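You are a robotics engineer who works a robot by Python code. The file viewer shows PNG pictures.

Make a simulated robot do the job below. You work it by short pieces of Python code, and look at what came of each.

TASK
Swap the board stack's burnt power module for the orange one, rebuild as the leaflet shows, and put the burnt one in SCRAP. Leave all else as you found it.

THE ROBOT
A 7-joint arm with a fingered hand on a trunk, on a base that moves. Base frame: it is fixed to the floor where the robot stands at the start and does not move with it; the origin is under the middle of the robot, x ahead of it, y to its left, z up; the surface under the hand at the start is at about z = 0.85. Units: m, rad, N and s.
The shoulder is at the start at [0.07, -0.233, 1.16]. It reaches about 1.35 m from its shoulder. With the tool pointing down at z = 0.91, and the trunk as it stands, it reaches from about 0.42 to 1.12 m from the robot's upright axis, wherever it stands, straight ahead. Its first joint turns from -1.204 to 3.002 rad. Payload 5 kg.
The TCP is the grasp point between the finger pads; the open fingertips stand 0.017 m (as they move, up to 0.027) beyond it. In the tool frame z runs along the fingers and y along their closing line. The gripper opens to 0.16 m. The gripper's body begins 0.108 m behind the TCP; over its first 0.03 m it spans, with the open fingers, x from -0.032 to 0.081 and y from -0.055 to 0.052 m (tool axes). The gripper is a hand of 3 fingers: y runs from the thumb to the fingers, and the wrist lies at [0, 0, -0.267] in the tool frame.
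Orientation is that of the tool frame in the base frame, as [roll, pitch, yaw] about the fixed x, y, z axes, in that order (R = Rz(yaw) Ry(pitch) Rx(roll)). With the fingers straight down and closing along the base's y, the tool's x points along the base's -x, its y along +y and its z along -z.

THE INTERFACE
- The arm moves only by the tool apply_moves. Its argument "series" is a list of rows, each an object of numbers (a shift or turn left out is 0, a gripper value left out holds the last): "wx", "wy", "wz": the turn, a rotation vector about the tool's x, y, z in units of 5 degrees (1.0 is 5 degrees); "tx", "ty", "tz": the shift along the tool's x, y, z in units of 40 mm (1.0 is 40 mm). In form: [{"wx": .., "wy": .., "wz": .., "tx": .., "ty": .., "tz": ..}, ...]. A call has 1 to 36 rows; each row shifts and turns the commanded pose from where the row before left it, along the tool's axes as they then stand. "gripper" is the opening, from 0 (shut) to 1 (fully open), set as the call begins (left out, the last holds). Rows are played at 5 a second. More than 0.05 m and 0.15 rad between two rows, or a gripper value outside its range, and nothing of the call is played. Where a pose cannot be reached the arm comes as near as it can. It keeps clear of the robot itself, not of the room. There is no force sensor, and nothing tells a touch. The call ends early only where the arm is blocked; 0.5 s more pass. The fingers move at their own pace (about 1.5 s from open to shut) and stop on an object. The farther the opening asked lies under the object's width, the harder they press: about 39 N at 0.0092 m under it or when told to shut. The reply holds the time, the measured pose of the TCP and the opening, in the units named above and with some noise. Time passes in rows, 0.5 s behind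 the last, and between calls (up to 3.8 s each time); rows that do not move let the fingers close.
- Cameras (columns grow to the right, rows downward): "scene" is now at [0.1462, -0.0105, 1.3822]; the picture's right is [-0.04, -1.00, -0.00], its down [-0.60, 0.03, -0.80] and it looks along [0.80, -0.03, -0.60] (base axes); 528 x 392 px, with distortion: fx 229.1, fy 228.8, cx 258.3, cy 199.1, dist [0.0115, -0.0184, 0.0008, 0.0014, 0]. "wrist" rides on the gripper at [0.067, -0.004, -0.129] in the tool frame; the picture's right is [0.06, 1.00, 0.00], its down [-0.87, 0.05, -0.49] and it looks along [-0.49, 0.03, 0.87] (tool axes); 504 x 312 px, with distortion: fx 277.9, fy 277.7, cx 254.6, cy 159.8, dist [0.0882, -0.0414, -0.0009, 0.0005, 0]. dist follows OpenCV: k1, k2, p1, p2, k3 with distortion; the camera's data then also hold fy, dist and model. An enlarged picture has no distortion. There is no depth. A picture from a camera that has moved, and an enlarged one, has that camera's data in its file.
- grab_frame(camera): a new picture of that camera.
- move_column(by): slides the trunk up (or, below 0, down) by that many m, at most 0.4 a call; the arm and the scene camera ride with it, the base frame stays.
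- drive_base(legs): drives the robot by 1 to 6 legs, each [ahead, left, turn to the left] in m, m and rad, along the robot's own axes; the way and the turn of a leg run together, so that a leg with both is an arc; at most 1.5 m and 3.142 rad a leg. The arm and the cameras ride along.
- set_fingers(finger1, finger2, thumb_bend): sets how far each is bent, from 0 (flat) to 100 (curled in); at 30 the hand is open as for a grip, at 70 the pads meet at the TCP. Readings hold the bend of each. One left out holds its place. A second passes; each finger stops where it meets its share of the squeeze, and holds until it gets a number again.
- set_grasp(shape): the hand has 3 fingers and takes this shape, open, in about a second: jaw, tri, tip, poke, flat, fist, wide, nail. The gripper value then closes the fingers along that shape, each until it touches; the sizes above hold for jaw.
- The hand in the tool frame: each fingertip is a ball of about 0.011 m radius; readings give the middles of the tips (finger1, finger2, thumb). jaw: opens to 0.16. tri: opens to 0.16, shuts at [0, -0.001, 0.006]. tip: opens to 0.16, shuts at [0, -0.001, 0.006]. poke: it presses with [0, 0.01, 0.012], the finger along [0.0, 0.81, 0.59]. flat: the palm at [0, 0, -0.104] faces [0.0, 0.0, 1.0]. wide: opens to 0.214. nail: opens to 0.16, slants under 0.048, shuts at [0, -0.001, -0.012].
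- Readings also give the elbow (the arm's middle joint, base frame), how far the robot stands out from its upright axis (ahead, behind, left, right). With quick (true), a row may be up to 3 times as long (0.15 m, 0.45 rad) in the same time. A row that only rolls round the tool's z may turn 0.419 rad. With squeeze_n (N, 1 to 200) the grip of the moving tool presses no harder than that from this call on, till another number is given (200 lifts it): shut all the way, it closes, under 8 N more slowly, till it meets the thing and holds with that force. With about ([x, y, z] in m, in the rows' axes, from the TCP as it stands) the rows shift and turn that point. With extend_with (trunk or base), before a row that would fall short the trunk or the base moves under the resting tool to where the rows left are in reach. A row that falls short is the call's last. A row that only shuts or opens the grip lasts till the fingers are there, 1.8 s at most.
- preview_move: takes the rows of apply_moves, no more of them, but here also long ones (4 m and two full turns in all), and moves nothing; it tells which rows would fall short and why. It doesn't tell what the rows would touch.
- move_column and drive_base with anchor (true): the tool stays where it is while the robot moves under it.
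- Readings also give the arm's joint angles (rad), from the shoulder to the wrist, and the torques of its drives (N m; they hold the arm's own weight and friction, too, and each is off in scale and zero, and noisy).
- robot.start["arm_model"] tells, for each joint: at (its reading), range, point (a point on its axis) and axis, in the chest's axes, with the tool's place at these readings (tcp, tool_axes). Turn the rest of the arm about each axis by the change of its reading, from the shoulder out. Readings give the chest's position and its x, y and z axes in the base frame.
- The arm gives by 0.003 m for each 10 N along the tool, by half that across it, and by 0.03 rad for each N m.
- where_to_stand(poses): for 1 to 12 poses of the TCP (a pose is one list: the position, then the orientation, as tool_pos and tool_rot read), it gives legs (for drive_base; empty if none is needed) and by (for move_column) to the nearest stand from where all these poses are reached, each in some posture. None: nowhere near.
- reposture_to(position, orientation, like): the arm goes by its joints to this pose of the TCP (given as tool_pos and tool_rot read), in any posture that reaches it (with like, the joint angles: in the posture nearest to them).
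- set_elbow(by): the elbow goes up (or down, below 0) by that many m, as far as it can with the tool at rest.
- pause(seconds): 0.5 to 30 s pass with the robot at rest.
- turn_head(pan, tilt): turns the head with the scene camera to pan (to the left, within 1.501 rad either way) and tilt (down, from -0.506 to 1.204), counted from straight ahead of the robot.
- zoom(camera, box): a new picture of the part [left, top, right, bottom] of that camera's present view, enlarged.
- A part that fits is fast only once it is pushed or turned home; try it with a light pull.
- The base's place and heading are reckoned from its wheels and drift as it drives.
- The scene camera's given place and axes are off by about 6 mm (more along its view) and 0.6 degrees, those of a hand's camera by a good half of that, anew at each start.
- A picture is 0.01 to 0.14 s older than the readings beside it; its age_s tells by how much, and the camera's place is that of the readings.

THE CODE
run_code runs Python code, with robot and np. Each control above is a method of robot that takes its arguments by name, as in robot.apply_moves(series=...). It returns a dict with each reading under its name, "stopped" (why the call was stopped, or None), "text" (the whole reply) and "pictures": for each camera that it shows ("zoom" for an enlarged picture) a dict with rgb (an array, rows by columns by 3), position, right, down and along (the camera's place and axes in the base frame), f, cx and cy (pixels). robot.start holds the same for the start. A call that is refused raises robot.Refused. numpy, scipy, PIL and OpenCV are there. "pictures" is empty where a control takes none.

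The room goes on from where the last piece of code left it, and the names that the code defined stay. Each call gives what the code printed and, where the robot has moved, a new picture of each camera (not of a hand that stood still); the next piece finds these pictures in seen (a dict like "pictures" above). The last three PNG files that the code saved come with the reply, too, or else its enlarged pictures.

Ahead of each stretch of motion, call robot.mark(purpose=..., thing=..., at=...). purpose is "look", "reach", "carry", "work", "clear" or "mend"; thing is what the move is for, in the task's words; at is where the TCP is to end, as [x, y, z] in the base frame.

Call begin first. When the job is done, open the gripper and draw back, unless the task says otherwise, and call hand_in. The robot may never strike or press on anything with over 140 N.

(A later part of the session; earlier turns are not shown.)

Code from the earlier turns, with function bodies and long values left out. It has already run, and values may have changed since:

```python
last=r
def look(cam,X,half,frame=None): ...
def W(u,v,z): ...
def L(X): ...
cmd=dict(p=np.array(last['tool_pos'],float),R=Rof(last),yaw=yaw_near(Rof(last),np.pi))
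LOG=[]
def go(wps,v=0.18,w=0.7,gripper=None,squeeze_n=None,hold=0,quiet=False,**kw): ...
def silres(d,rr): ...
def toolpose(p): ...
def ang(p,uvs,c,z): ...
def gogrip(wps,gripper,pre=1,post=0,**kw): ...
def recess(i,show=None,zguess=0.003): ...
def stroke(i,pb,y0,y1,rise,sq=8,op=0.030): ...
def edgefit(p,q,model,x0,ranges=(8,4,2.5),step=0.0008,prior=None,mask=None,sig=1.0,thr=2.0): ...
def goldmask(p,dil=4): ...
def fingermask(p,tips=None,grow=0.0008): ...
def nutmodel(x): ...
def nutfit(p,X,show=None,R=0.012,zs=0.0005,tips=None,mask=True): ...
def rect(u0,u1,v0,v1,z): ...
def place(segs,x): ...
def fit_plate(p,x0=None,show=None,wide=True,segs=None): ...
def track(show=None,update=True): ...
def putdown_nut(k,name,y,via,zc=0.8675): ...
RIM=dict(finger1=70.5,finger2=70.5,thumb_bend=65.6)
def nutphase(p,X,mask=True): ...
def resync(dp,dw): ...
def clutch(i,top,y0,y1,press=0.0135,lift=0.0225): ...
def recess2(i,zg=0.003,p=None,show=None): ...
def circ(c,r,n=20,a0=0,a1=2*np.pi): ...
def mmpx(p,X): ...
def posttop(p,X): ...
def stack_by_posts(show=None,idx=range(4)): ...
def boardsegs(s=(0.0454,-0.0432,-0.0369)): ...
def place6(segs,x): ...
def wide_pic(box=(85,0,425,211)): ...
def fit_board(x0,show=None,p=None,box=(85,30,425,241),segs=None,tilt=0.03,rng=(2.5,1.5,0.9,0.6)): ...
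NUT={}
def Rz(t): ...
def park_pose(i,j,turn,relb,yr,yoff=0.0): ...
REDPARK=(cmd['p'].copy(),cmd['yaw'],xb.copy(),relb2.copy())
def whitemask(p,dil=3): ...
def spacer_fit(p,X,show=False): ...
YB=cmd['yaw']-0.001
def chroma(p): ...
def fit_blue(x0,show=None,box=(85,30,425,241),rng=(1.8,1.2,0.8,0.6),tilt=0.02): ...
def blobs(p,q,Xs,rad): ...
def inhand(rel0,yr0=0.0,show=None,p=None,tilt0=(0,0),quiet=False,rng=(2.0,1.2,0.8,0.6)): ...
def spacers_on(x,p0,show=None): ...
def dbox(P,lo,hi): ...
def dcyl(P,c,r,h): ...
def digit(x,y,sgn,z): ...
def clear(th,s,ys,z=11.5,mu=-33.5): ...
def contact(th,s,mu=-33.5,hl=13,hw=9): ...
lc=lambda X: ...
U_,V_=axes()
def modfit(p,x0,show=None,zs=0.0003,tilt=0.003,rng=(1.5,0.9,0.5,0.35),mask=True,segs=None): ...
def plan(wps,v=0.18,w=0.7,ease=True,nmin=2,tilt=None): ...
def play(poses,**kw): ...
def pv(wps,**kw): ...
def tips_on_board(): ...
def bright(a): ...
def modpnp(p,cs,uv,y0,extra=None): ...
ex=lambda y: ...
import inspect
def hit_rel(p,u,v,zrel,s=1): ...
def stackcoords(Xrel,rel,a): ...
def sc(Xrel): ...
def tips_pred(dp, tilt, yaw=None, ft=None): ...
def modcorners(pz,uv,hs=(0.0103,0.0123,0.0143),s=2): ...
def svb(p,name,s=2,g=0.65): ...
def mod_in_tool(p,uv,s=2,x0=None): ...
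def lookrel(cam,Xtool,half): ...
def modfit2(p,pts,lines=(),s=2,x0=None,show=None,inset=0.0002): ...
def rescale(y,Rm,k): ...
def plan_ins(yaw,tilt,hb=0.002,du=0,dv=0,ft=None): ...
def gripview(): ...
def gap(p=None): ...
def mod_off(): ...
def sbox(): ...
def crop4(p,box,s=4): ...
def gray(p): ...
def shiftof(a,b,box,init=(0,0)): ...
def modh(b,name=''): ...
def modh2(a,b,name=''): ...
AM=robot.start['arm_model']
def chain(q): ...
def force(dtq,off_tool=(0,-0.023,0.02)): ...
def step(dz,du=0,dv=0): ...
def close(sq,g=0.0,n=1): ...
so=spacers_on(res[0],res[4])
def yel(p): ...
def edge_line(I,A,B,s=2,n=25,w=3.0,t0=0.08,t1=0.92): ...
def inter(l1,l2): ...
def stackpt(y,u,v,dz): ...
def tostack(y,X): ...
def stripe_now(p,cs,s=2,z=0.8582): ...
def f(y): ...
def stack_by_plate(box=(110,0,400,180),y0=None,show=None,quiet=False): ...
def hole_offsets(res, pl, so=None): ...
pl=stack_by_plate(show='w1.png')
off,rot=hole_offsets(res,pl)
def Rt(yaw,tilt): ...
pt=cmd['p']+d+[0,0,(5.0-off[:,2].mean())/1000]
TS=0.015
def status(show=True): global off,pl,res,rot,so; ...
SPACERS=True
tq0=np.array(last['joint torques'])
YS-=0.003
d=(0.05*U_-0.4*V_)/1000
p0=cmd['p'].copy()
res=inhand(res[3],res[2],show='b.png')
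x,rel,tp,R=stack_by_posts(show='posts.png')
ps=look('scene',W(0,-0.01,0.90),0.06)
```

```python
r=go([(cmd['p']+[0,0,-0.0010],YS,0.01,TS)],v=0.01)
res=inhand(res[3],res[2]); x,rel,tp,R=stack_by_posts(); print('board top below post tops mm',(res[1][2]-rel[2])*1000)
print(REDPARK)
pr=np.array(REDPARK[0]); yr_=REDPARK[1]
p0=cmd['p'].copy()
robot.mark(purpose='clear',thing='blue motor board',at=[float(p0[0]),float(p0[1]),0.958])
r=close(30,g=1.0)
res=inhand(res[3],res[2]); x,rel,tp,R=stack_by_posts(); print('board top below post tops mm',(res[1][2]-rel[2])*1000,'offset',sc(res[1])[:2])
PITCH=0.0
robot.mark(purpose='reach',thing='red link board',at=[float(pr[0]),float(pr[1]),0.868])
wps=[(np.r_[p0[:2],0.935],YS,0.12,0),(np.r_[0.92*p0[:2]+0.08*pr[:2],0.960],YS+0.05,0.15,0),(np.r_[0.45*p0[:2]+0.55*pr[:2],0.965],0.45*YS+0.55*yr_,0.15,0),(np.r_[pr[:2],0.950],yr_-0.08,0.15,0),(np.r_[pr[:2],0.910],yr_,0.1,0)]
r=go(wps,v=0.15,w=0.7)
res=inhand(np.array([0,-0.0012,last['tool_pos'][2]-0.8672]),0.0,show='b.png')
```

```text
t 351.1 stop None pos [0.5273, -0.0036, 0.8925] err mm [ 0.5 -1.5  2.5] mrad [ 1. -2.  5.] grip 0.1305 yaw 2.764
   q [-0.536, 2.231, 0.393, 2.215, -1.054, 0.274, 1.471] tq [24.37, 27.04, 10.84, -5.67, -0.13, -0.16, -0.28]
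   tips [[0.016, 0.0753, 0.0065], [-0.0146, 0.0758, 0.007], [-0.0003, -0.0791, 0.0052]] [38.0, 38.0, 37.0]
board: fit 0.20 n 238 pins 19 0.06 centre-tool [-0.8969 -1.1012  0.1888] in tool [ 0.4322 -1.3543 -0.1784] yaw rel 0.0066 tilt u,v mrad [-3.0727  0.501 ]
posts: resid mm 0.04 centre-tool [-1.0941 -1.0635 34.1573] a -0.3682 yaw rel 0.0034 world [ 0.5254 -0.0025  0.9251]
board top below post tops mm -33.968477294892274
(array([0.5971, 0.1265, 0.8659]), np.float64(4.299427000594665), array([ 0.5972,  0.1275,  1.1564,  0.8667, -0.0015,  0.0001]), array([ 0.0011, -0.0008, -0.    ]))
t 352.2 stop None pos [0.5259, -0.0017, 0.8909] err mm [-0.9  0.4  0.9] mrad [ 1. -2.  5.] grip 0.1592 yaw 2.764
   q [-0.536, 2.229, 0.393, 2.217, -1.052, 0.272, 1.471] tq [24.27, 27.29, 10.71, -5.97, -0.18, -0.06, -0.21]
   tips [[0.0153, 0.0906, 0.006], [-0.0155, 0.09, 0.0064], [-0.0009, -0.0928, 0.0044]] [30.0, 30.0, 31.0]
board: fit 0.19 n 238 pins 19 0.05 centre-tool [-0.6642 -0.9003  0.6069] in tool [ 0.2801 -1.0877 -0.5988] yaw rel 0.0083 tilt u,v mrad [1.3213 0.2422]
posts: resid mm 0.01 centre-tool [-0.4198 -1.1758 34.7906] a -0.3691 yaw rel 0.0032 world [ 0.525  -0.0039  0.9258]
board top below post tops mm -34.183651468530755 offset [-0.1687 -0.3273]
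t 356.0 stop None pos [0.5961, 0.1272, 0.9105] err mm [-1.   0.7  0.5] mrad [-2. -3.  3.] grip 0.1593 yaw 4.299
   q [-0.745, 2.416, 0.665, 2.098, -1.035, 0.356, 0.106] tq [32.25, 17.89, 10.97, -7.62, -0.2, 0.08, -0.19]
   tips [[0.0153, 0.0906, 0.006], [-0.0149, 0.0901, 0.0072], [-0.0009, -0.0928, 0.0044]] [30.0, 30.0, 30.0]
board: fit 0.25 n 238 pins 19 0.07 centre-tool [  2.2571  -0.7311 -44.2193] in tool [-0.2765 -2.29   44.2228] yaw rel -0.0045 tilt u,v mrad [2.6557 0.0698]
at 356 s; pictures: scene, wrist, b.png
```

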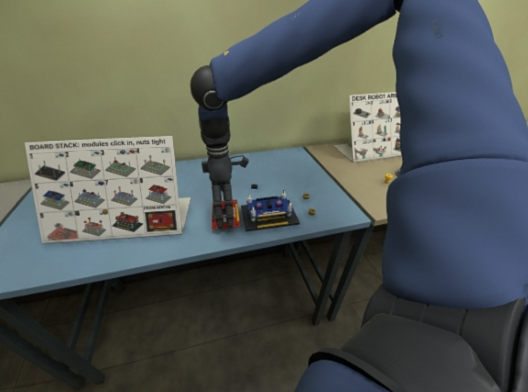

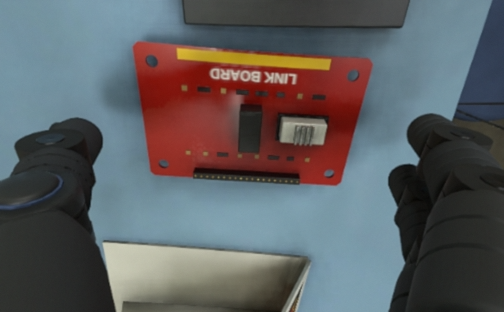

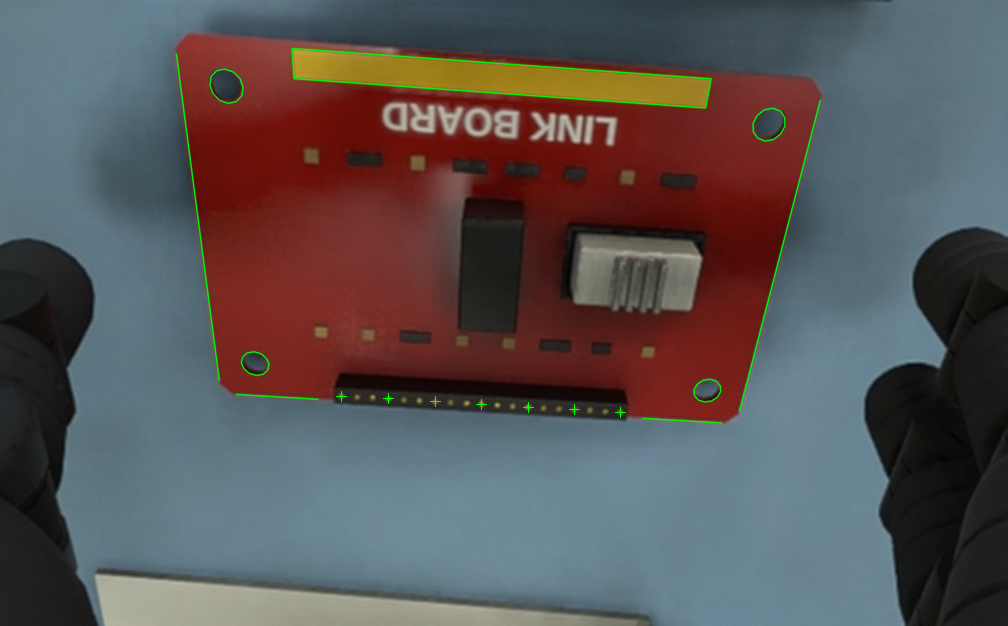

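```python
d=cmd['R']@(res[3]-np.array([0,-0.0010,0.0012]))
pt=cmd['p']+d; y1=yr_-0.004; print(pt)
r=go([(pt+[0,0,0.012],y1,0.08),(pt,y1,0.04)],v=0.08)
res=inhand(np.array([0,-0.0012,0.0012]),0.0)
r=close(7.5)
res=inhand(res[3],res[2],show='b.png')
```

```text
[0.5984 0.1262 0.867 ]
t 357.4 stop None pos [0.5975, 0.1253, 0.8673] err mm [-0.9 -0.9  0.3] mrad [-1. -6.  7.] grip 0.1593 yaw 4.295
   q [-0.806, 2.421, 0.644, 2.098, -0.991, 0.291, 0.115] tq [32.65, 16.62, 11.26, -5.84, -0.16, -0.14, -0.18]
   tips [[0.0153, 0.0906, 0.006], [-0.0149, 0.0901, 0.0072], [-0.0009, -0.0928, 0.0044]] [30.0, 30.0, 30.0]
board: fit 0.20 n 237 pins 19 0.06 centre-tool [ 1.4067 -0.4637 -1.2857] in tool [-0.1377 -1.4725  1.2883] yaw rel -0.0043 tilt u,v mrad [2.7883 0.5409]
t 358.9 stop None pos [0.5975, 0.1254, 0.8673] err mm [-0.9 -0.8  0.3] mrad [-1. -6.  7.] grip 0.1358 yaw 4.295
   q [-0.806, 2.421, 0.644, 2.098, -0.991, 0.29, 0.115] tq [33.02, 16.74, 11.09, -6.27, -0.17, -0.05, -0.22]
   tips [[0.0154, 0.0783, 0.0067], [-0.0148, 0.0753, 0.0062], [0.0003, -0.0842, 0.0052]] [36.0, 38.0, 35.0]
board: fit 0.21 n 224 pins 19 0.18 centre-tool [-0.075   0.1328 -1.0184] in tool [-0.0917  0.1246  1.0181] yaw rel -0.0061 tilt u,v mrad [13.2136 11.5727]
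at 359 s; pictures: scene, wrist, b.png
```

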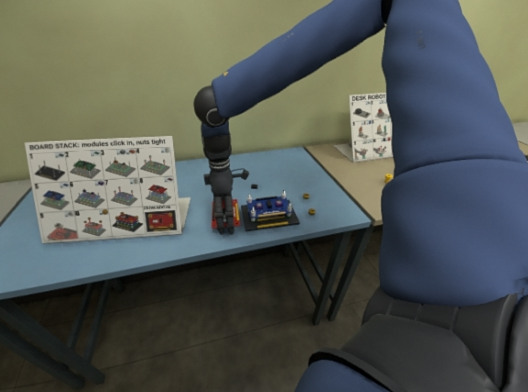

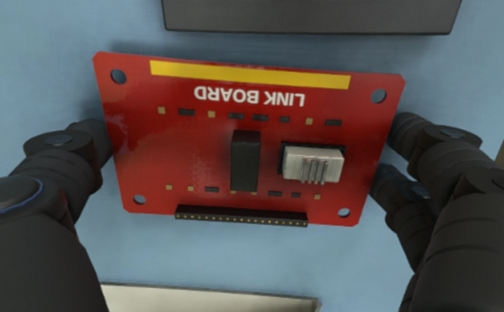

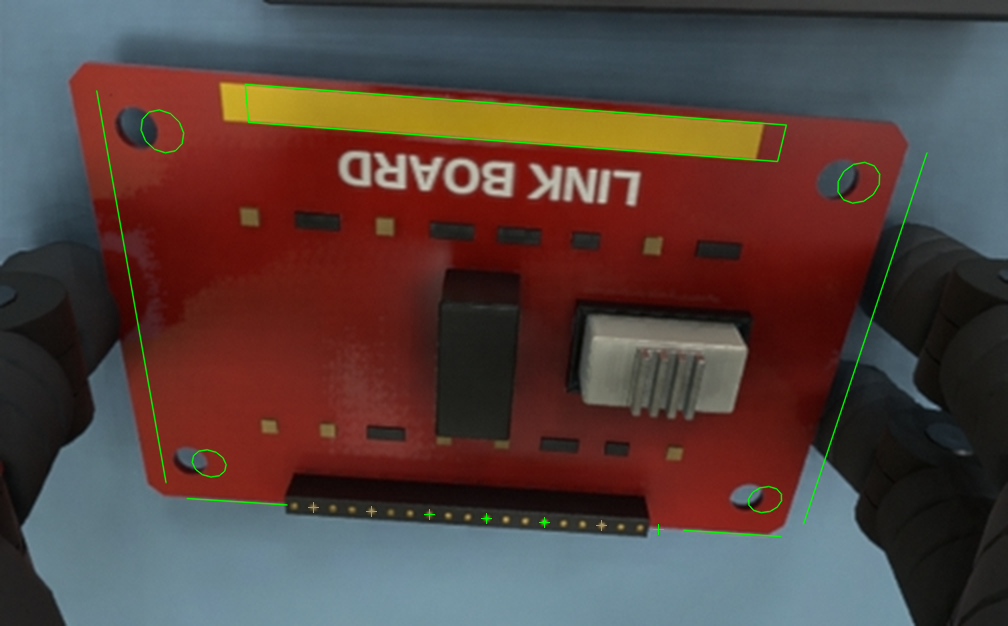

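```python
res=inhand(np.array([0,-0.0039,0.0010]),-0.005)
p0=cmd['p'].copy(); y0=cmd['yaw']
r=go([(p0+[0,0,0.008],y0,0.03),(p0+[0,0,0.02],y0,0.06)],v=0.06) if False else None
robot.mark(purpose='carry',thing='red link board',at=[0.526,-0.001,0.913])
tg=np.array([0.5258,-0.0030])-(Rt(YS,0)@res[3])[:2]
wps=[(p0+[0,0,0.008],y0,0.03),(p0+[0,0,0.05],y0,0.09),(np.r_[0.93*p0[:2]+0.07*tg,0.958],y0-0.1,0.10),(np.r_[0.5*p0[:2]+0.5*tg,0.962],0.5*(y0+YS),0.10),(np.r_[tg,0.958],YS+0.04,0.10),(np.r_[tg,0.942],YS+0.008,0.05)]
r=go(wps,v=0.10,w=0.7)
best=None
for yy in (-0.001,-0.0025,-0.004):
    rr=inhand(np.array([0,yy,0.0008]),-0.005)
res=inhand(np.array([0,-0.0025,0.0008]),-0.005,show='b.png')
```

```text
board: fit 0.20 n 237 pins 19 0.06 centre-tool [ 3.546  -1.5676 -0.8539] in tool [ 0.0184 -3.8747  0.8645] yaw rel -0.0061 tilt u,v mrad [ 9.1907 12.2532]
t 363.1 stop None pos [0.5263, -0.0008, 0.9429] err mm [-0.9 -1.4  0.9] mrad [-7. -0.  7.] grip 0.1331 yaw 2.772
   q [-0.525, 2.161, 0.543, 2.192, -1.22, 0.358, 1.428] tq [23.87, 28.9, 12.21, -7.12, -0.11, -0.11, -0.24]
   tips [[0.0147, 0.0761, 0.0069], [-0.0151, 0.0753, 0.0071], [0.0, -0.0829, 0.0051]] [38.0, 38.0, 36.0]
board: fit 0.20 n 238 pins 19 0.06 centre-tool [-0.8743 -2.4267 -0.642 ] in tool [-0.0448 -2.5769  0.6505] yaw rel -0.0057 tilt u,v mrad [-37.687   12.2197]
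board: fit 0.20 n 238 pins 19 0.06 centre-tool [-0.873  -2.4252 -0.6412] in tool [-0.0455 -2.575   0.6497] yaw rel -0.0057 tilt u,v mrad [-37.7493  12.1148]
board: fit 0.20 n 238 pins 19 0.06 centre-tool [-0.875  -2.4252 -0.6404] in tool [-0.0437 -2.5757  0.6489] yaw rel -0.0056 tilt u,v mrad [-37.5381  12.2091]
board: fit 0.20 n 238 pins 19 0.05 centre-tool [-0.8719 -2.4253 -0.6493] in tool [-0.0465 -2.5747  0.6578] yaw rel -0.0057 tilt u,v mrad [-37.5197  12.1199]
at 363 s; pictures: scene, wrist, b.png
```

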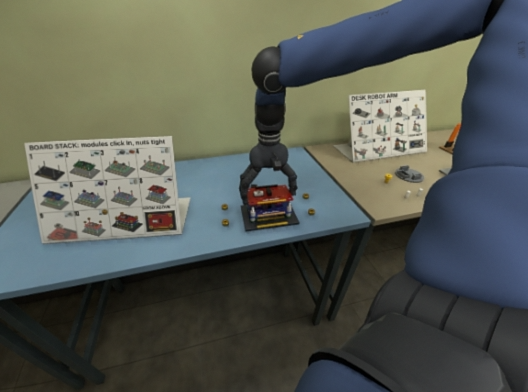

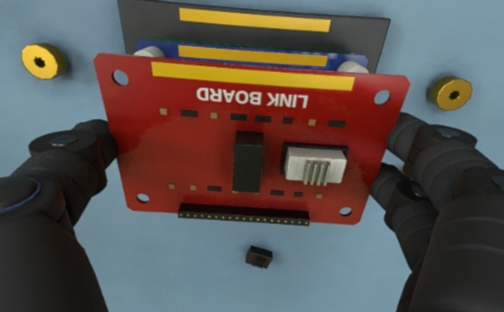

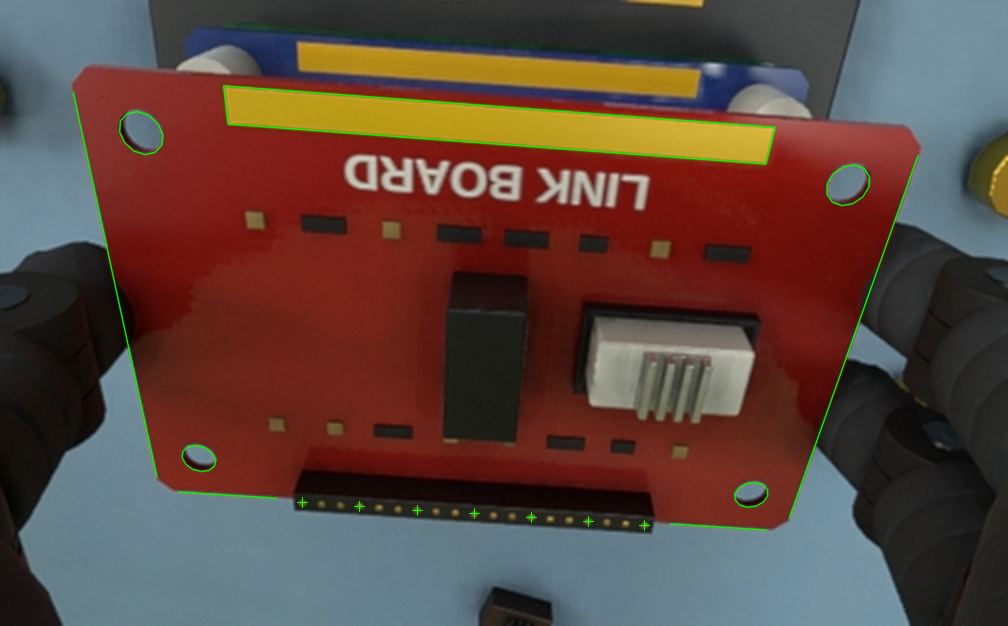

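```python
SPACERS=False
pl=stack_by_plate(box=(80,0,430,217)); off,rot=hole_offsets(res,pl)
PITCH=-0.035; TS=0.011; YS=cmd['yaw']-rot
d=(-(off[:,0].mean())*U_-(off[:,1].mean())*V_)/1000
pt=cmd['p']+d+[0,0,(4.5-off[:,2].mean())/1000]
r=go([(0.3*cmd['p']+0.7*pt+0.3*d,YS,0.03,TS),(pt,YS,0.02,TS)],v=0.03)
status()
```

```text
plate fit n 62 rms 0.03 centre-tool [ -1.25  -3.05 -16.87] a -0.3688 world [ 0.5251 -0.0039 -0.3688  0.9268]
hole - post (u,v,z) mm [[-0.69, 0.15, 18.26], [-0.7, 0.15, 16.8], [-0.74, 0.1, 14.18], [-0.73, 0.1, 15.63]] mean [-0.71  0.12 16.22]
rot mrad 0.2
t 364.2 stop None pos [0.5267, -0.0014, 0.9321] err mm [-0.2 -1.4  1.8] mrad [-1.  0.  6.] grip 0.1331 yaw 2.772
   q [-0.534, 2.159, 0.538, 2.217, -1.208, 0.305, 1.45] tq [23.49, 28.2, 12.15, -6.28, -0.11, -0.16, -0.18]
   tips [[0.0147, 0.0761, 0.0069], [-0.0151, 0.0753, 0.0071], [0.0, -0.0829, 0.0051]] [38.0, 38.0, 36.0]
board: fit 0.20 n 238 pins 19 0.05 centre-tool [-0.8651 -2.4191 -0.5817] in tool [-0.0298 -2.5622  0.6104] yaw rel -0.0058 tilt u,v mrad [-3.3645  5.2761]
plate fit n 62 rms 0.04 centre-tool [-1.03 -3.63 -6.1 ] a -0.3685 world [ 0.5253 -0.0038 -0.3685  0.9265]
hole - post (u,v,z) mm [[-1.19, -0.29, 5.95], [-1.19, -0.28, 5.32], [-1.19, -0.28, 5.08], [-1.19, -0.29, 5.71]] mean [-1.19 -0.28  5.52]
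rot mrad 0.0
at 364 s; pictures: scene, wrist, b.png
```

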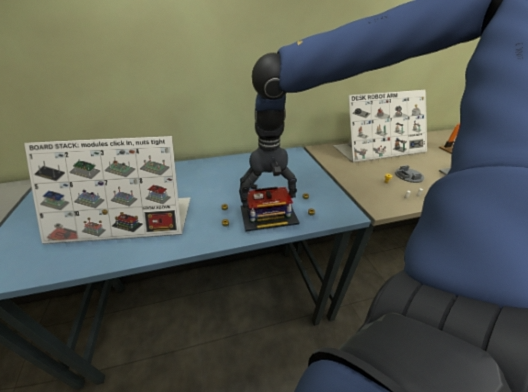

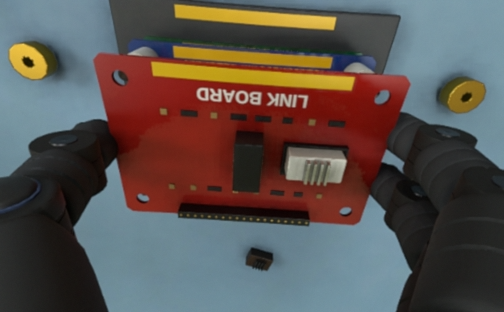

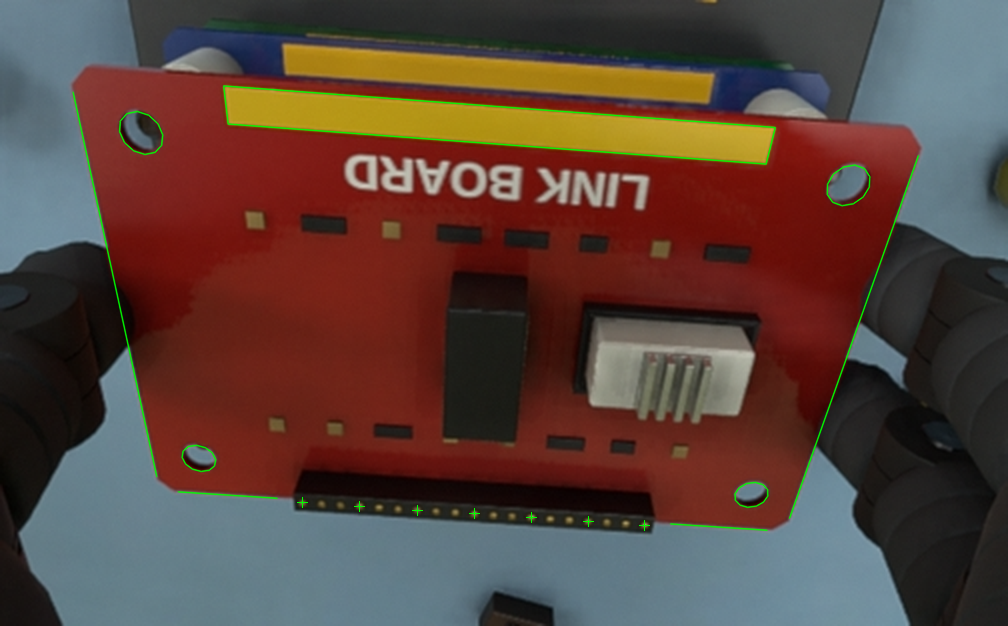

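```python
tq0=np.array(last['joint torques'])
d=(1.25*U_+0.1*V_)/1000; TS=0.015
p0=cmd['p'].copy()
r=go([(p0+d+[0,0,-0.001],YS,0.008,TS),(p0+d+[0,0,-0.003],YS,0.008,TS),(p0+d+[0,0,-0.011],YS,0.012,TS)],v=0.012)
print('F',force(np.array(last['joint torques'])-tq0,(0,0,0)).round(1))
status()
```

```text
t 365.9 stop None pos [0.525, -0.0013, 0.9204] err mm [-1.5 -0.1  1.1] mrad [ 3. -1.  6.] grip 0.1331 yaw 2.772
   q [-0.548, 2.154, 0.529, 2.22, -1.196, 0.284, 1.452] tq [23.18, 27.81, 11.55, -5.61, -0.17, 0.1, -0.23]
   tips [[0.0146, 0.0761, 0.0058], [-0.0151, 0.0753, 0.0071], [0.0, -0.0829, 0.0051]] [38.0, 38.0, 36.0]
F [ 0.1 -1.  -0.7]
board: fit 0.20 n 238 pins 19 0.05 centre-tool [-0.7083 -2.45   -0.5335] in tool [-0.1888 -2.5363  0.5663] yaw rel -0.0052 tilt u,v mrad [-1.3654  6.9719]
plate fit n 62 rms 0.03 centre-tool [ 0.13 -2.11  5.63] a -0.3688 world [ 0.5259 -0.0022 -0.3688  0.9276]
hole - post (u,v,z) mm [[0.65, -0.71, -5.7], [0.65, -0.61, -6.53], [0.59, -0.61, -6.63], [0.6, -0.71, -5.79]] mean [ 0.62 -0.66 -6.16]
rot mrad 0.8
at 366 s; pictures: scene, wrist, b.png
```

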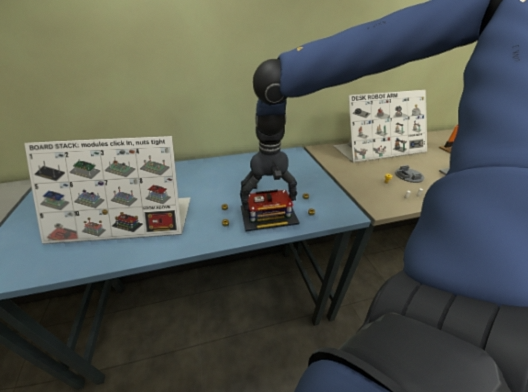

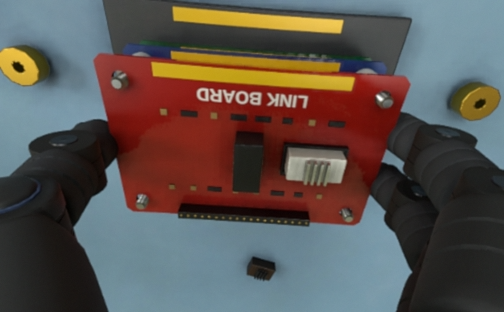

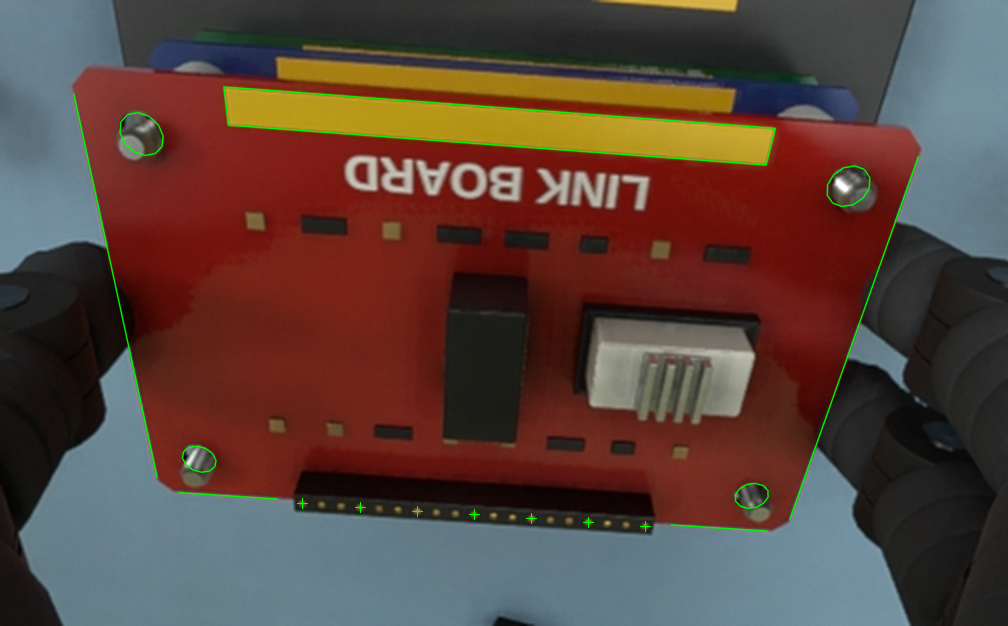

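```python
d=(-0.45*U_+0.7*V_)/1000
p0=cmd['p'].copy()
r=go([(p0+d+[0,0,-0.003],YS,0.015,TS),(p0+d+[0,0,-0.0083],YS,0.012,TS)],v=0.015)
print('F',force(np.array(last['joint torques'])-tq0,(0,0,0)).round(1))
res=inhand(res[3],res[2]); x,rel,tp,R=stack_by_posts(); print('board top below post tops mm',(res[1][2]-rel[2])*1000,'offset',sc(res[1])[:2])
for l in LOG[:112]:
    u=L(np.array(l['tool_pos']))*1000
    print('%.1f'%l['t'],'uv %.0f %.0f z %.4f'%(u[0],u[1],l['tool_pos'][2]),'q7 %.2f'%l['joint angles'][6],'tq7 %.2f'%l['joint torques'][6],l['shape'][:3],'g %.3f'%l['grip_width'],[round(f[1]*1000) for f in l['fingertips']],[round(f[2]*1000) for f in l['fingertips']])
```

```text
-38 z 0.9381 q7 -2.79 tq7 -0.24 tip g 0.011 [11, 13, -19] [6, 6, 3]
36.5 uv 58 -40 z 0.9321 q7 2.83 tq7 -0.17 tip g 0.030 [26, 26, -27] [8, 6, 4]
41.4 uv 59 -40 z 0.9343 q7 -2.80 tq7 0.00 tip g 0.010 [12, 13, -21] [7, 8, 5]
46.2 uv 59 -40 z 0.9327 q7 2.83 tq7 -0.24 tip g 0.030 [26, 26, -27] [6, 7, 6]
50.9 uv 57 -39 z 0.9373 q7 -2.80 tq7 -0.14 tip g 0.012 [12, 13, -22] [6, 7, 5]
54.4 uv 149 -20 z 0.8693 q7 -0.36 tq7 -0.22 tip g 0.012 [12, 13, -22] [6, 7, 5]
55.7 uv 149 -20 z 0.8696 q7 -0.36 tq7 -0.20 tip g 0.030 [26, 26, -28] [5, 6, 4]
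58.5 uv 61 30 z 0.9512 q7 2.75 tq7 -0.25 tip g 0.030 [26, 26, -26] [6, 6, 5]
59.4 uv 60 30 z 0.9395 q7 2.75 tq7 -0.23 tip g 0.030 [26, 26, -26] [6, 6, 5]
60.7 uv 60 30 z 0.9399 q7 2.75 tq7 -0.20 tip g 0.009 [10, 14, -19] [5, 5, 4]
62.5 uv 60 31 z 0.9414 q7 1.46 tq7 -0.24 tip g 0.005 [9, 9, -13] [6, 6, 3]
65.5 uv 60 31 z 0.9401 q7 -2.79 tq7 -0.19 tip g 0.005 [9, 8, -11] [6, 5, 2]
70.1 uv 59 30 z 0.9387 q7 2.75 tq7 -0.25 tip g 0.028 [25, 25, -26] [6, 6, 5]
71.3 uv 60 30 z 0.9383 q7 2.74 tq7 -0.21 fin g 0.020 [12, 14, -19] [5, 6, 5]
75.0 uv 61 31 z 0.9412 q7 -2.80 tq7 -0.16 fin g 0.019 [8, 8, -22] [5, 5, 5]
79.0 uv 61 30 z 0.9395 q7 2.75 tq7 -0.28 tip g 0.028 [25, 23, -27] [6, 7, 5]
80.3 uv 61 30 z 0.9397 q7 2.75 tq7 -0.20 fin g 0.021 [13, 13, -20] [6, 6, 5]
84.1 uv 61 32 z 0.9422 q7 -2.80 tq7 -0.22 fin g 0.019 [9, 9, -21] [5, 5, 6]
87.1 uv 60 31 z 0.9400 q7 0.71 tq7 -0.19 tip g 0.027 [24, 25, -26] [7, 6, 5]
88.3 uv 60 30 z 0.9395 q7 0.71 tq7 -0.25 fin g 0.020 [14, 14, -19] [8, 7, 4]
90.9 uv 61 32 z 0.9435 q7 -2.77 tq7 -0.10 fin g 0.019 [14, 11, -15] [8, 7, 4]
92.6 uv 60 31 z 0.9340 q7 -2.77 tq7 -0.25 tip g 0.030 [25, 25, -26] [7, 6, 5]
93.3 uv 61 36 z 0.9337 q7 -2.77 tq7 -0.19 tip g 0.030 [25, 25, -26] [7, 6, 5]
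95.2 uv 60 37 z 0.9370 q7 -2.77 tq7 -0.20 tip g 0.012 [12, 13, -21] [7, 7, 4]
98.6 uv 162 70 z 0.8688 q7 -0.47 tq7 -0.19 tip g 0.011 [12, 13, -22] [7, 7, 5]
100.1 uv 162 70 z 0.8689 q7 -0.47 tq7 -0.22 tip g 0.031 [26, 25, -29] [8, 6, 5]
103.9 uv -59 -34 z 0.9532 q7 3.03 tq7 -0.16 tip g 0.030 [25, 25, -26] [6, 6, 4]
105.2 uv -59 -34 z 0.9533 q7 3.02 tq7 -0.22 fin g 0.023 [12, 13, -22] [7, 7, 5]
106.4 uv -60 -35 z 0.9413 q7 2.92 tq7 -0.22 fin g 0.021 [10, 11, -22] [7, 6, 5]
110.8 uv -59 -32 z 0.9413 q7 -2.79 tq7 -0.02 tip g 0.004 [8, 8, -12] [6, 6, 2]
114.9 uv -58 -36 z 0.9453 q7 2.92 tq7 -0.14 tip g 0.000 [4, 4, -8] [5, 5, 3]
118.7 uv -60 -34 z 0.9464 q7 -2.79 tq7 -0.25 tip g 0.000 [3, 4, -8] [6, 5, 3]
123.0 uv -60 -36 z 0.9462 q7 2.91 tq7 -0.21 tip g 0.000 [3, 4, -7] [6, 5, 3]
126.8 uv -60 -33 z 0.9473 q7 -2.79 tq7 -0.26 tip g 0.000 [3, 4, -8] [6, 6, 5]
127.9 uv -59 -35 z 0.9518 q7 -2.79 tq7 -0.25 tip g 0.000 [5, 4, -8] [7, 6, 5]
129.9 uv -59 -35 z 0.9494 q7 -0.38 tq7 -0.22 tip g 0.030 [26, 25, -26] [6, 6, 4]
130.9 uv -60 -36 z 0.9365 q7 -0.38 tq7 -0.22 tip g 0.030 [26, 25, -26] [6, 6, 4]
134.6 uv -59 -35 z 0.9422 q7 -2.80 tq7 -0.25 tip g 0.013 [12, 10, -19] [5, 5, 3]
137.0 uv -59 -35 z 0.9328 q7 -0.81 tq7 -0.25 tip g 0.028 [24, 26, -26] [6, 6, 4]
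139.3 uv -59 -35 z 0.9379 q7 -1.36 tq7 -0.22 tip g 0.013 [14, 14, -20] [6, 6, 5]
141.9 uv -149 -16 z 0.8684 q7 0.16 tq7 -0.23 tip g 0.013 [14, 14, -20] [6, 6, 5]
143.4 uv -148 -16 z 0.8678 q7 0.16 tq7 -0.22 tip g 0.032 [22, 24, -26] [6, 5, 4]
146.1 uv -61 35 z 0.9530 q7 2.79 tq7 -0.19 tip g 0.031 [24, 25, -28] [6, 6, 4]
147.2 uv -61 35 z 0.9531 q7 2.78 tq7 -0.22 fin g 0.026 [14, 15, -22] [8, 6, 6]
148.4 uv -59 35 z 0.9388 q7 2.85 tq7 -0.24 fin g 0.025 [16, 15, -22] [6, 6, 6]
153.6 uv -59 35 z 0.9397 q7 -2.80 tq7 -0.22 tip g 0.004 [8, 8, -12] [6, 6, 3]
158.0 uv -58 36 z 0.9455 q7 2.85 tq7 -0.21 tip g 0.000 [5, 4, -8] [5, 6, 4]
161.8 uv -60 35 z 0.9455 q7 -2.80 tq7 -0.22 tip g 0.000 [5, 5, -8] [6, 6, 4]
166.1 uv -60 34 z 0.9452 q7 2.85 tq7 -0.23 tip g 0.000 [5, 4, -6] [4, 5, 2]
169.8 uv -59 35 z 0.9456 q7 -2.81 tq7 -0.18 tip g 0.000 [3, 4, -7] [4, 4, 3]
174.1 uv -58 35 z 0.9474 q7 2.84 tq7 -0.20 tip g 0.000 [5, 4, -7] [5, 4, 3]
176.1 uv -58 35 z 0.9476 q7 0.47 tq7 -0.20 tip g 0.000 [4, 4, -7] [5, 4, 3]
176.9 uv -59 35 z 0.9529 q7 0.47 tq7 -0.22 tip g 0.000 [5, 5, -7] [6, 6, 4]
178.2 uv -59 35 z 0.9512 q7 0.79 tq7 -0.23 tip g 0.028 [24, 25, -26] [7, 8, 5]
180.2 uv -60 36 z 0.9506 q7 2.85 tq7 -0.22 tip g 0.028 [24, 25, -26] [7, 8, 5]
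181.2 uv -60 36 z 0.9506 q7 2.85 tq7 -0.22 fin g 0.029 [16, 17, -25] [8, 7, 4]
182.1 uv -59 35 z 0.9387 q7 2.85 tq7 -0.18 fin g 0.029 [16, 17, -25] [8, 7, 4]
186.0 uv -59 35 z 0.9398 q7 -2.17 tq7 -0.20 tip g 0.010 [10, 9, -19] [6, 6, 4]
187.3 uv -60 35 z 0.9405 q7 -2.16 tq7 -0.19 fin g 0.030 [17, 16, -26] [6, 6, 4]
188.3 uv -58 35 z 0.9487 q7 -2.19 tq7 -0.17 fin g 0.031 [17, 16, -26] [7, 7, 4]
190.5 uv -59 35 z 0.9487 q7 0.81 tq7 -0.23 tip g 0.027 [24, 24, -26] [7, 7, 4]
191.5 uv -59 35 z 0.9337 q7 0.81 tq7 -0.24 tip g 0.027 [24, 24, -26] [7, 7, 4]
193.8 uv -60 35 z 0.9395 q7 0.49 tq7 -0.20 tip g 0.010 [13, 12, -19] [6, 6, 6]
196.4 uv -144 63 z 0.8695 q7 0.02 tq7 -0.16 tip g 0.010 [14, 12, -19] [7, 6, 6]
197.6 uv -144 63 z 0.8698 q7 0.02 tq7 -0.22 tip g 0.029 [26, 25, -27] [7, 6, 5]
198.6 uv -145 63 z 0.9151 q7 0.01 tq7 -0.22 tip g 0.029 [26, 25, -27] [7, 6, 5]
200.9 uv 0 1 z 0.9600 q7 1.41 tq7 -0.27 tip g 0.160 [90, 90, -92] [5, 6, 5]
202.4 uv 1 1 z 0.9122 q7 1.43 tq7 -0.26 tip g 0.160 [90, 90, -92] [5, 6, 5]
202.9 uv 2 2 z 0.9126 q7 1.43 tq7 -0.25 tip g 0.160 [90, 90, -92] [5, 6, 5]
204.9 uv 1 2 z 0.9126 q7 1.43 tq7 -0.21 tip g 0.134 [77, 77, -82] [6, 6, 4]
207.0 uv 0 1 z 0.9400 q7 1.42 tq7 -0.22 tip g 0.133 [76, 76, -82] [6, 6, 4]
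210.5 uv -146 19 z 0.8742 q7 0.11 tq7 -0.19 tip g 0.133 [76, 76, -82] [6, 6, 4]
211.5 uv -148 20 z 0.8683 q7 0.11 tq7 -0.14 tip g 0.133 [76, 76, -82] [6, 6, 4]
212.7 uv -146 21 z 0.8670 q7 0.11 tq7 -0.22 tip g 0.160 [91, 91, -92] [6, 6, 5]
215.6 uv -1 -0 z 0.9531 q7 1.43 tq7 -0.24 tip g 0.160 [91, 91, -92] [6, 6, 5]
217.3 uv 1 0 z 0.8933 q7 1.44 tq7 -0.23 tip g 0.160 [91, 91, -92] [6, 6, 5]
217.8 uv 1 -1 z 0.8928 q7 1.44 tq7 -0.22 tip g 0.160 [91, 91, -92] [6, 6, 5]
219.8 uv 0 -1 z 0.8926 q7 1.44 tq7 -0.18 tip g 0.136 [77, 78, -81] [5, 7, 6]
221.5 uv -1 -0 z 0.9102 q7 1.44 tq7 -0.24 tip g 0.136 [76, 78, -81] [6, 7, 5]
223.4 uv 0 0 z 0.9333 q7 1.44 tq7 -0.16 tip g 0.136 [76, 78, -81] [6, 7, 5]
228.3 uv 157 24 z 0.8713 q7 -0.32 tq7 -0.25 tip g 0.136 [76, 78, -81] [6, 7, 5]
229.2 uv 159 25 z 0.8694 q7 -0.32 tq7 -0.26 tip g 0.136 [76, 78, -81] [6, 7, 5]
229.8 uv 158 24 z 0.8673 q7 -0.32 tq7 -0.15 tip g 0.136 [76, 78, -81] [6, 7, 5]
231.0 uv 158 24 z 0.8669 q7 -0.32 tq7 -0.22 tip g 0.160 [91, 91, -92] [7, 7, 5]
232.7 uv 157 24 z 0.9554 q7 -0.34 tq7 -0.26 tip g 0.160 [90, 91, -92] [7, 7, 5]
233.9 uv 157 24 z 0.9551 q7 -0.34 tq7 -0.21 fin g 0.151 [90, 74, -73] [7, 12, 12]
236.1 uv -23 2 z 0.9470 q7 -0.46 tq7 -0.22 fin g 0.129 [90, 42, -52] [7, 14, 14]
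237.1 uv -23 2 z 0.9470 q7 -0.46 tq7 -0.25 fin g 0.126 [90, 42, -50] [7, 14, 14]
239.6 uv -23 2 z 0.9469 q7 -0.46 tq7 -0.21 tip g 0.022 [24, 21, -22] [6, 6, 5]
240.9 uv -23 2 z 0.9469 q7 -0.46 tq7 -0.24 fin g 0.069 [59, 21, -22] [10, 6, 4]
242.2 uv -23 2 z 0.9470 q7 -0.46 tq7 -0.21 fin g 0.086 [78, 21, -22] [8, 6, 4]
244.0 uv -23 4 z 0.8911 q7 -0.46 tq7 -0.18 fin g 0.099 [91, 21, -22] [6, 6, 4]
244.7 uv -24 5 z 0.8914 q7 -0.46 tq7 -0.25 fin g 0.099 [90, 21, -22] [6, 6, 4]
245.7 uv -26 5 z 0.8925 q7 -0.46 tq7 -0.19 fin g 0.096 [90, 18, -18] [6, 8, 6]
247.4 uv -25 4 z 0.8932 q7 -0.48 tq7 -0.18 fin g 0.096 [90, 16, -20] [6, 10, 7]
248.5 uv -25 4 z 0.8936 q7 -0.48 tq7 -0.15 fin g 0.097 [90, 16, -20] [6, 10, 7]
249.4 uv -26 6 z 0.8929 q7 -0.48 tq7 -0.18 fin g 0.088 [90, 19, -12] [6, 10, 5]
250.9 uv -26 5 z 0.8986 q7 -0.48 tq7 -0.18 fin g 0.087 [90, 17, -10] [6, 9, 5]
252.1 uv -26 5 z 0.8981 q7 -0.48 tq7 -0.20 fin g 0.100 [90, 25, -24] [6, 10, 5]
253.2 uv -26 4 z 0.8933 q7 -0.49 tq7 -0.22 fin g 0.100 [90, 23, -23] [6, 7, 5]
254.5 uv -25 4 z 0.8928 q7 -0.49 tq7 -0.23 fin g 0.097 [90, 21, -21] [6, 7, 4]
255.8 uv -25 4 z 0.8925 q7 -0.49 tq7 -0.23 fin g 0.096 [90, 13, -20] [6, 5, 4]
at 367 s; pictures: scene, wrist, 1039_zoom.png, 1040_zoom.png, 1041_zoom.png
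```

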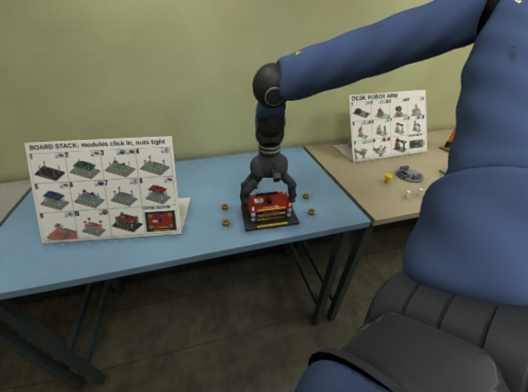

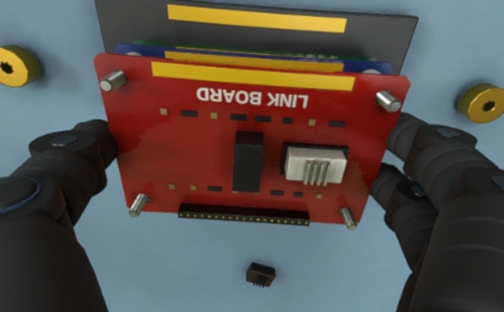

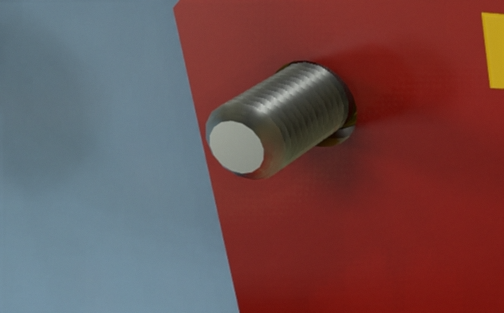

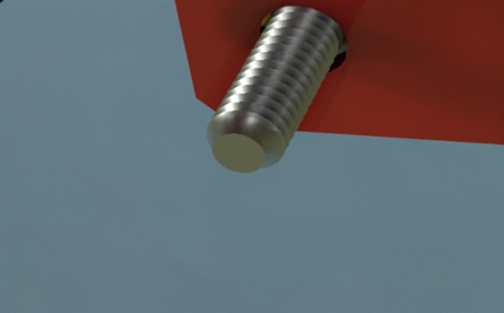

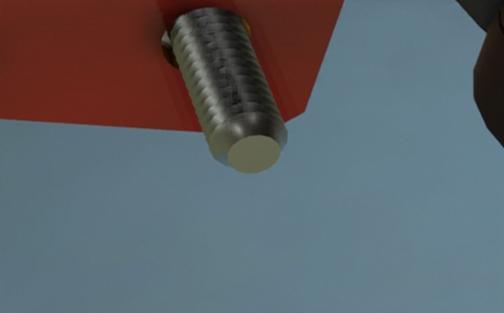

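```python
print('board top below post tops mm',(res[1][2]-rel[2])*1000,'offset',sc(res[1])[:2])
print(last["joints allow a turn about the tool's z of"] if "joints allow a turn about the tool's z of" in last else None, AM['range'])
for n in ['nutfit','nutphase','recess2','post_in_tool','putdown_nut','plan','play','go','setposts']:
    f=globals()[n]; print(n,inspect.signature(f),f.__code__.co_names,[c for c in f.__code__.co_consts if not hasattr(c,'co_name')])
print(NUT, RIM)
print([ (l['t'],l["joints allow a turn about the tool's z of"],l['joint angles'][6]) for l in LOG[-3:] if "joints allow a turn about the tool's z of" in l])
```

```text
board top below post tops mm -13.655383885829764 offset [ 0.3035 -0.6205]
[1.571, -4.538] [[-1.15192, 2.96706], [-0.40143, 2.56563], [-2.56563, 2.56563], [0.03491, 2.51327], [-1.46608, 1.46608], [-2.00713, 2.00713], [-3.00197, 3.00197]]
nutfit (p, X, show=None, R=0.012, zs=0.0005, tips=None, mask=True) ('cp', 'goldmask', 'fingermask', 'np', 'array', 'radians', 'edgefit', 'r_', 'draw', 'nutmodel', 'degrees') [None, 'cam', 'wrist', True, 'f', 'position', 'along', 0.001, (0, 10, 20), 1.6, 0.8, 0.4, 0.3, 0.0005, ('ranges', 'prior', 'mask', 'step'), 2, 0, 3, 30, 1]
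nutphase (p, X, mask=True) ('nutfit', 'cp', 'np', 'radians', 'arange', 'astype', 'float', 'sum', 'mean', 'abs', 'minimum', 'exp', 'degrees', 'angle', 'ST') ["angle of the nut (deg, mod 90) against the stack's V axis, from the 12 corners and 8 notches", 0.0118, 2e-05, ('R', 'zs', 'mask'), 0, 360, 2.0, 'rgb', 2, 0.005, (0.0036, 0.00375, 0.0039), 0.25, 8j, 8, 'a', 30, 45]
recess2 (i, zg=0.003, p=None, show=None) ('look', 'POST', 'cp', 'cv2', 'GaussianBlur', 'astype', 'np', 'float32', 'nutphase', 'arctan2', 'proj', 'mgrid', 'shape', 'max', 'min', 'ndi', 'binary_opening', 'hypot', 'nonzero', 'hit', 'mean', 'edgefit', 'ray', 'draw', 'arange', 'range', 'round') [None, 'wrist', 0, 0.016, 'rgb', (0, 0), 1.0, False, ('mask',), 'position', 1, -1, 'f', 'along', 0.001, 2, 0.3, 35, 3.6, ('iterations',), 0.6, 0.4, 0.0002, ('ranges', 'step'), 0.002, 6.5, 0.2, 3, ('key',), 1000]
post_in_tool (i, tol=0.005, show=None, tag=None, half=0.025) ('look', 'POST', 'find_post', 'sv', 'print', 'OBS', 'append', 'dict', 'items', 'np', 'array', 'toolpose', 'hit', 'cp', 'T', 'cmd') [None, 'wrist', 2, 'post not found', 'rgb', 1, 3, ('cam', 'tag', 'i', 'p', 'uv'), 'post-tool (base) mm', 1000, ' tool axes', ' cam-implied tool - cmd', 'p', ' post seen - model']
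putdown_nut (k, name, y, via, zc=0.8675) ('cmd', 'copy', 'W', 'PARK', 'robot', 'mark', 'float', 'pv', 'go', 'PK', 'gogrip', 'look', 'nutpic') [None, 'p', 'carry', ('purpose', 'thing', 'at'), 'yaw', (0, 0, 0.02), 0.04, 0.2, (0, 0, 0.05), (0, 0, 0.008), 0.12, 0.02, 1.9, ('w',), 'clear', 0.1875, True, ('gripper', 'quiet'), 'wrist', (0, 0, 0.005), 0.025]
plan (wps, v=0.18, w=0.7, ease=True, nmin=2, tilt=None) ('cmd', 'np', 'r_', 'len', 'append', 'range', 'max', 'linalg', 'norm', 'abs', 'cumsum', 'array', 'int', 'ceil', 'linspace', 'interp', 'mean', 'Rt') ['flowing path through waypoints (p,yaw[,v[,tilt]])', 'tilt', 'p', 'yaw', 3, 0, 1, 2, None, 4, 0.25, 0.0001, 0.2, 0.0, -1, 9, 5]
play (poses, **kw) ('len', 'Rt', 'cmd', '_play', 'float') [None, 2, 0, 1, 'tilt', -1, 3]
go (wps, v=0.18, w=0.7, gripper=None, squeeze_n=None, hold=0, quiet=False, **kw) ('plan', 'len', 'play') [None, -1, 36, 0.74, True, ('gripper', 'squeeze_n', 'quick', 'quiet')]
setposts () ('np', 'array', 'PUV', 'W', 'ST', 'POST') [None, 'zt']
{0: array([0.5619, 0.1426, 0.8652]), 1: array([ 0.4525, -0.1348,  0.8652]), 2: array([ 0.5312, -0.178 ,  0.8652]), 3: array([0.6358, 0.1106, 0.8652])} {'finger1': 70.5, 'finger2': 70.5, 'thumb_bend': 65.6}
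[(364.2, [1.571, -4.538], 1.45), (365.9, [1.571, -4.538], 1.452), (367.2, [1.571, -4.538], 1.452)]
at 367 s; pictures: none, as the robot has not moved
```

```python
r=go([(cmd['p']+[0,0,-0.0006],YS,0.01,TS)],v=0.01,quiet=True)
robot.mark(purpose='clear',thing='red link board',at=[float(cmd['p'][0]),float(cmd['p'][1]),0.958])
r=close(30,g=1.0)
res=inhand(res[3],res[2]); x,rel,tp,R=stack_by_posts(); print('board top below post tops mm',(res[1][2]-rel[2])*1000,'offset',sc(res[1])[:2])
fr=robot.grab_frame(camera='wrist')['pictures']['wrist']
NUTS={}
for k in (1,0):
    p_=look('wrist',NUT[k],0.02)
    if p_ is not None:
        try: print(k,nutfit(p_,NUT[k],show='n%d.png'%k))
        except Exception as e: print(k,'fail',e)
ps=look('scene',W(0,-0.01,0.90),0.06); svb(ps,'s1.png',2,g=0.8)
```

```text
t 369.4 stop None pos [0.526, -0.0008, 0.9116] err mm [-1.3  0.3  1.2] mrad [ 4. -2.  4.] grip 0.1595 yaw 2.772
   q [-0.564, 2.155, 0.525, 2.218, -1.183, 0.271, 1.452] tq [23.74, 27.39, 11.7, -6.03, -0.19, -0.12, -0.22]
   tips [[0.0146, 0.0898, 0.0066], [-0.0147, 0.0896, 0.0059], [0.0, -0.0934, 0.0053]] [30.0, 30.0, 30.0]
board: fit 0.20 n 238 pins 19 0.05 centre-tool [-0.9112 -2.4465 -0.243 ] in tool [-0.0094 -2.6083  0.2674] yaw rel -0.0053 tilt u,v mrad [0.9633 1.4795]
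posts: resid mm 2.40 centre-tool [-2.2854 -0.4245 16.4596] a -0.3752 yaw rel -0.0119 world [ 0.5244 -0.002   0.9283]
board top below post tops mm -16.702611306366077 offset [1.3903 2.011 ]
1 (array([ 0.4526, -0.141 ,  0.8576]), np.float64(2.5179839336520256), 0.5880421652130079, 64)
0 (array([0.5622, 0.1425, 0.8645]), np.float64(4.11080055211351), 0.18589131666363448, 71)
at 369 s; pictures: scene, wrist, n1.png, n0.png, s1.png
```

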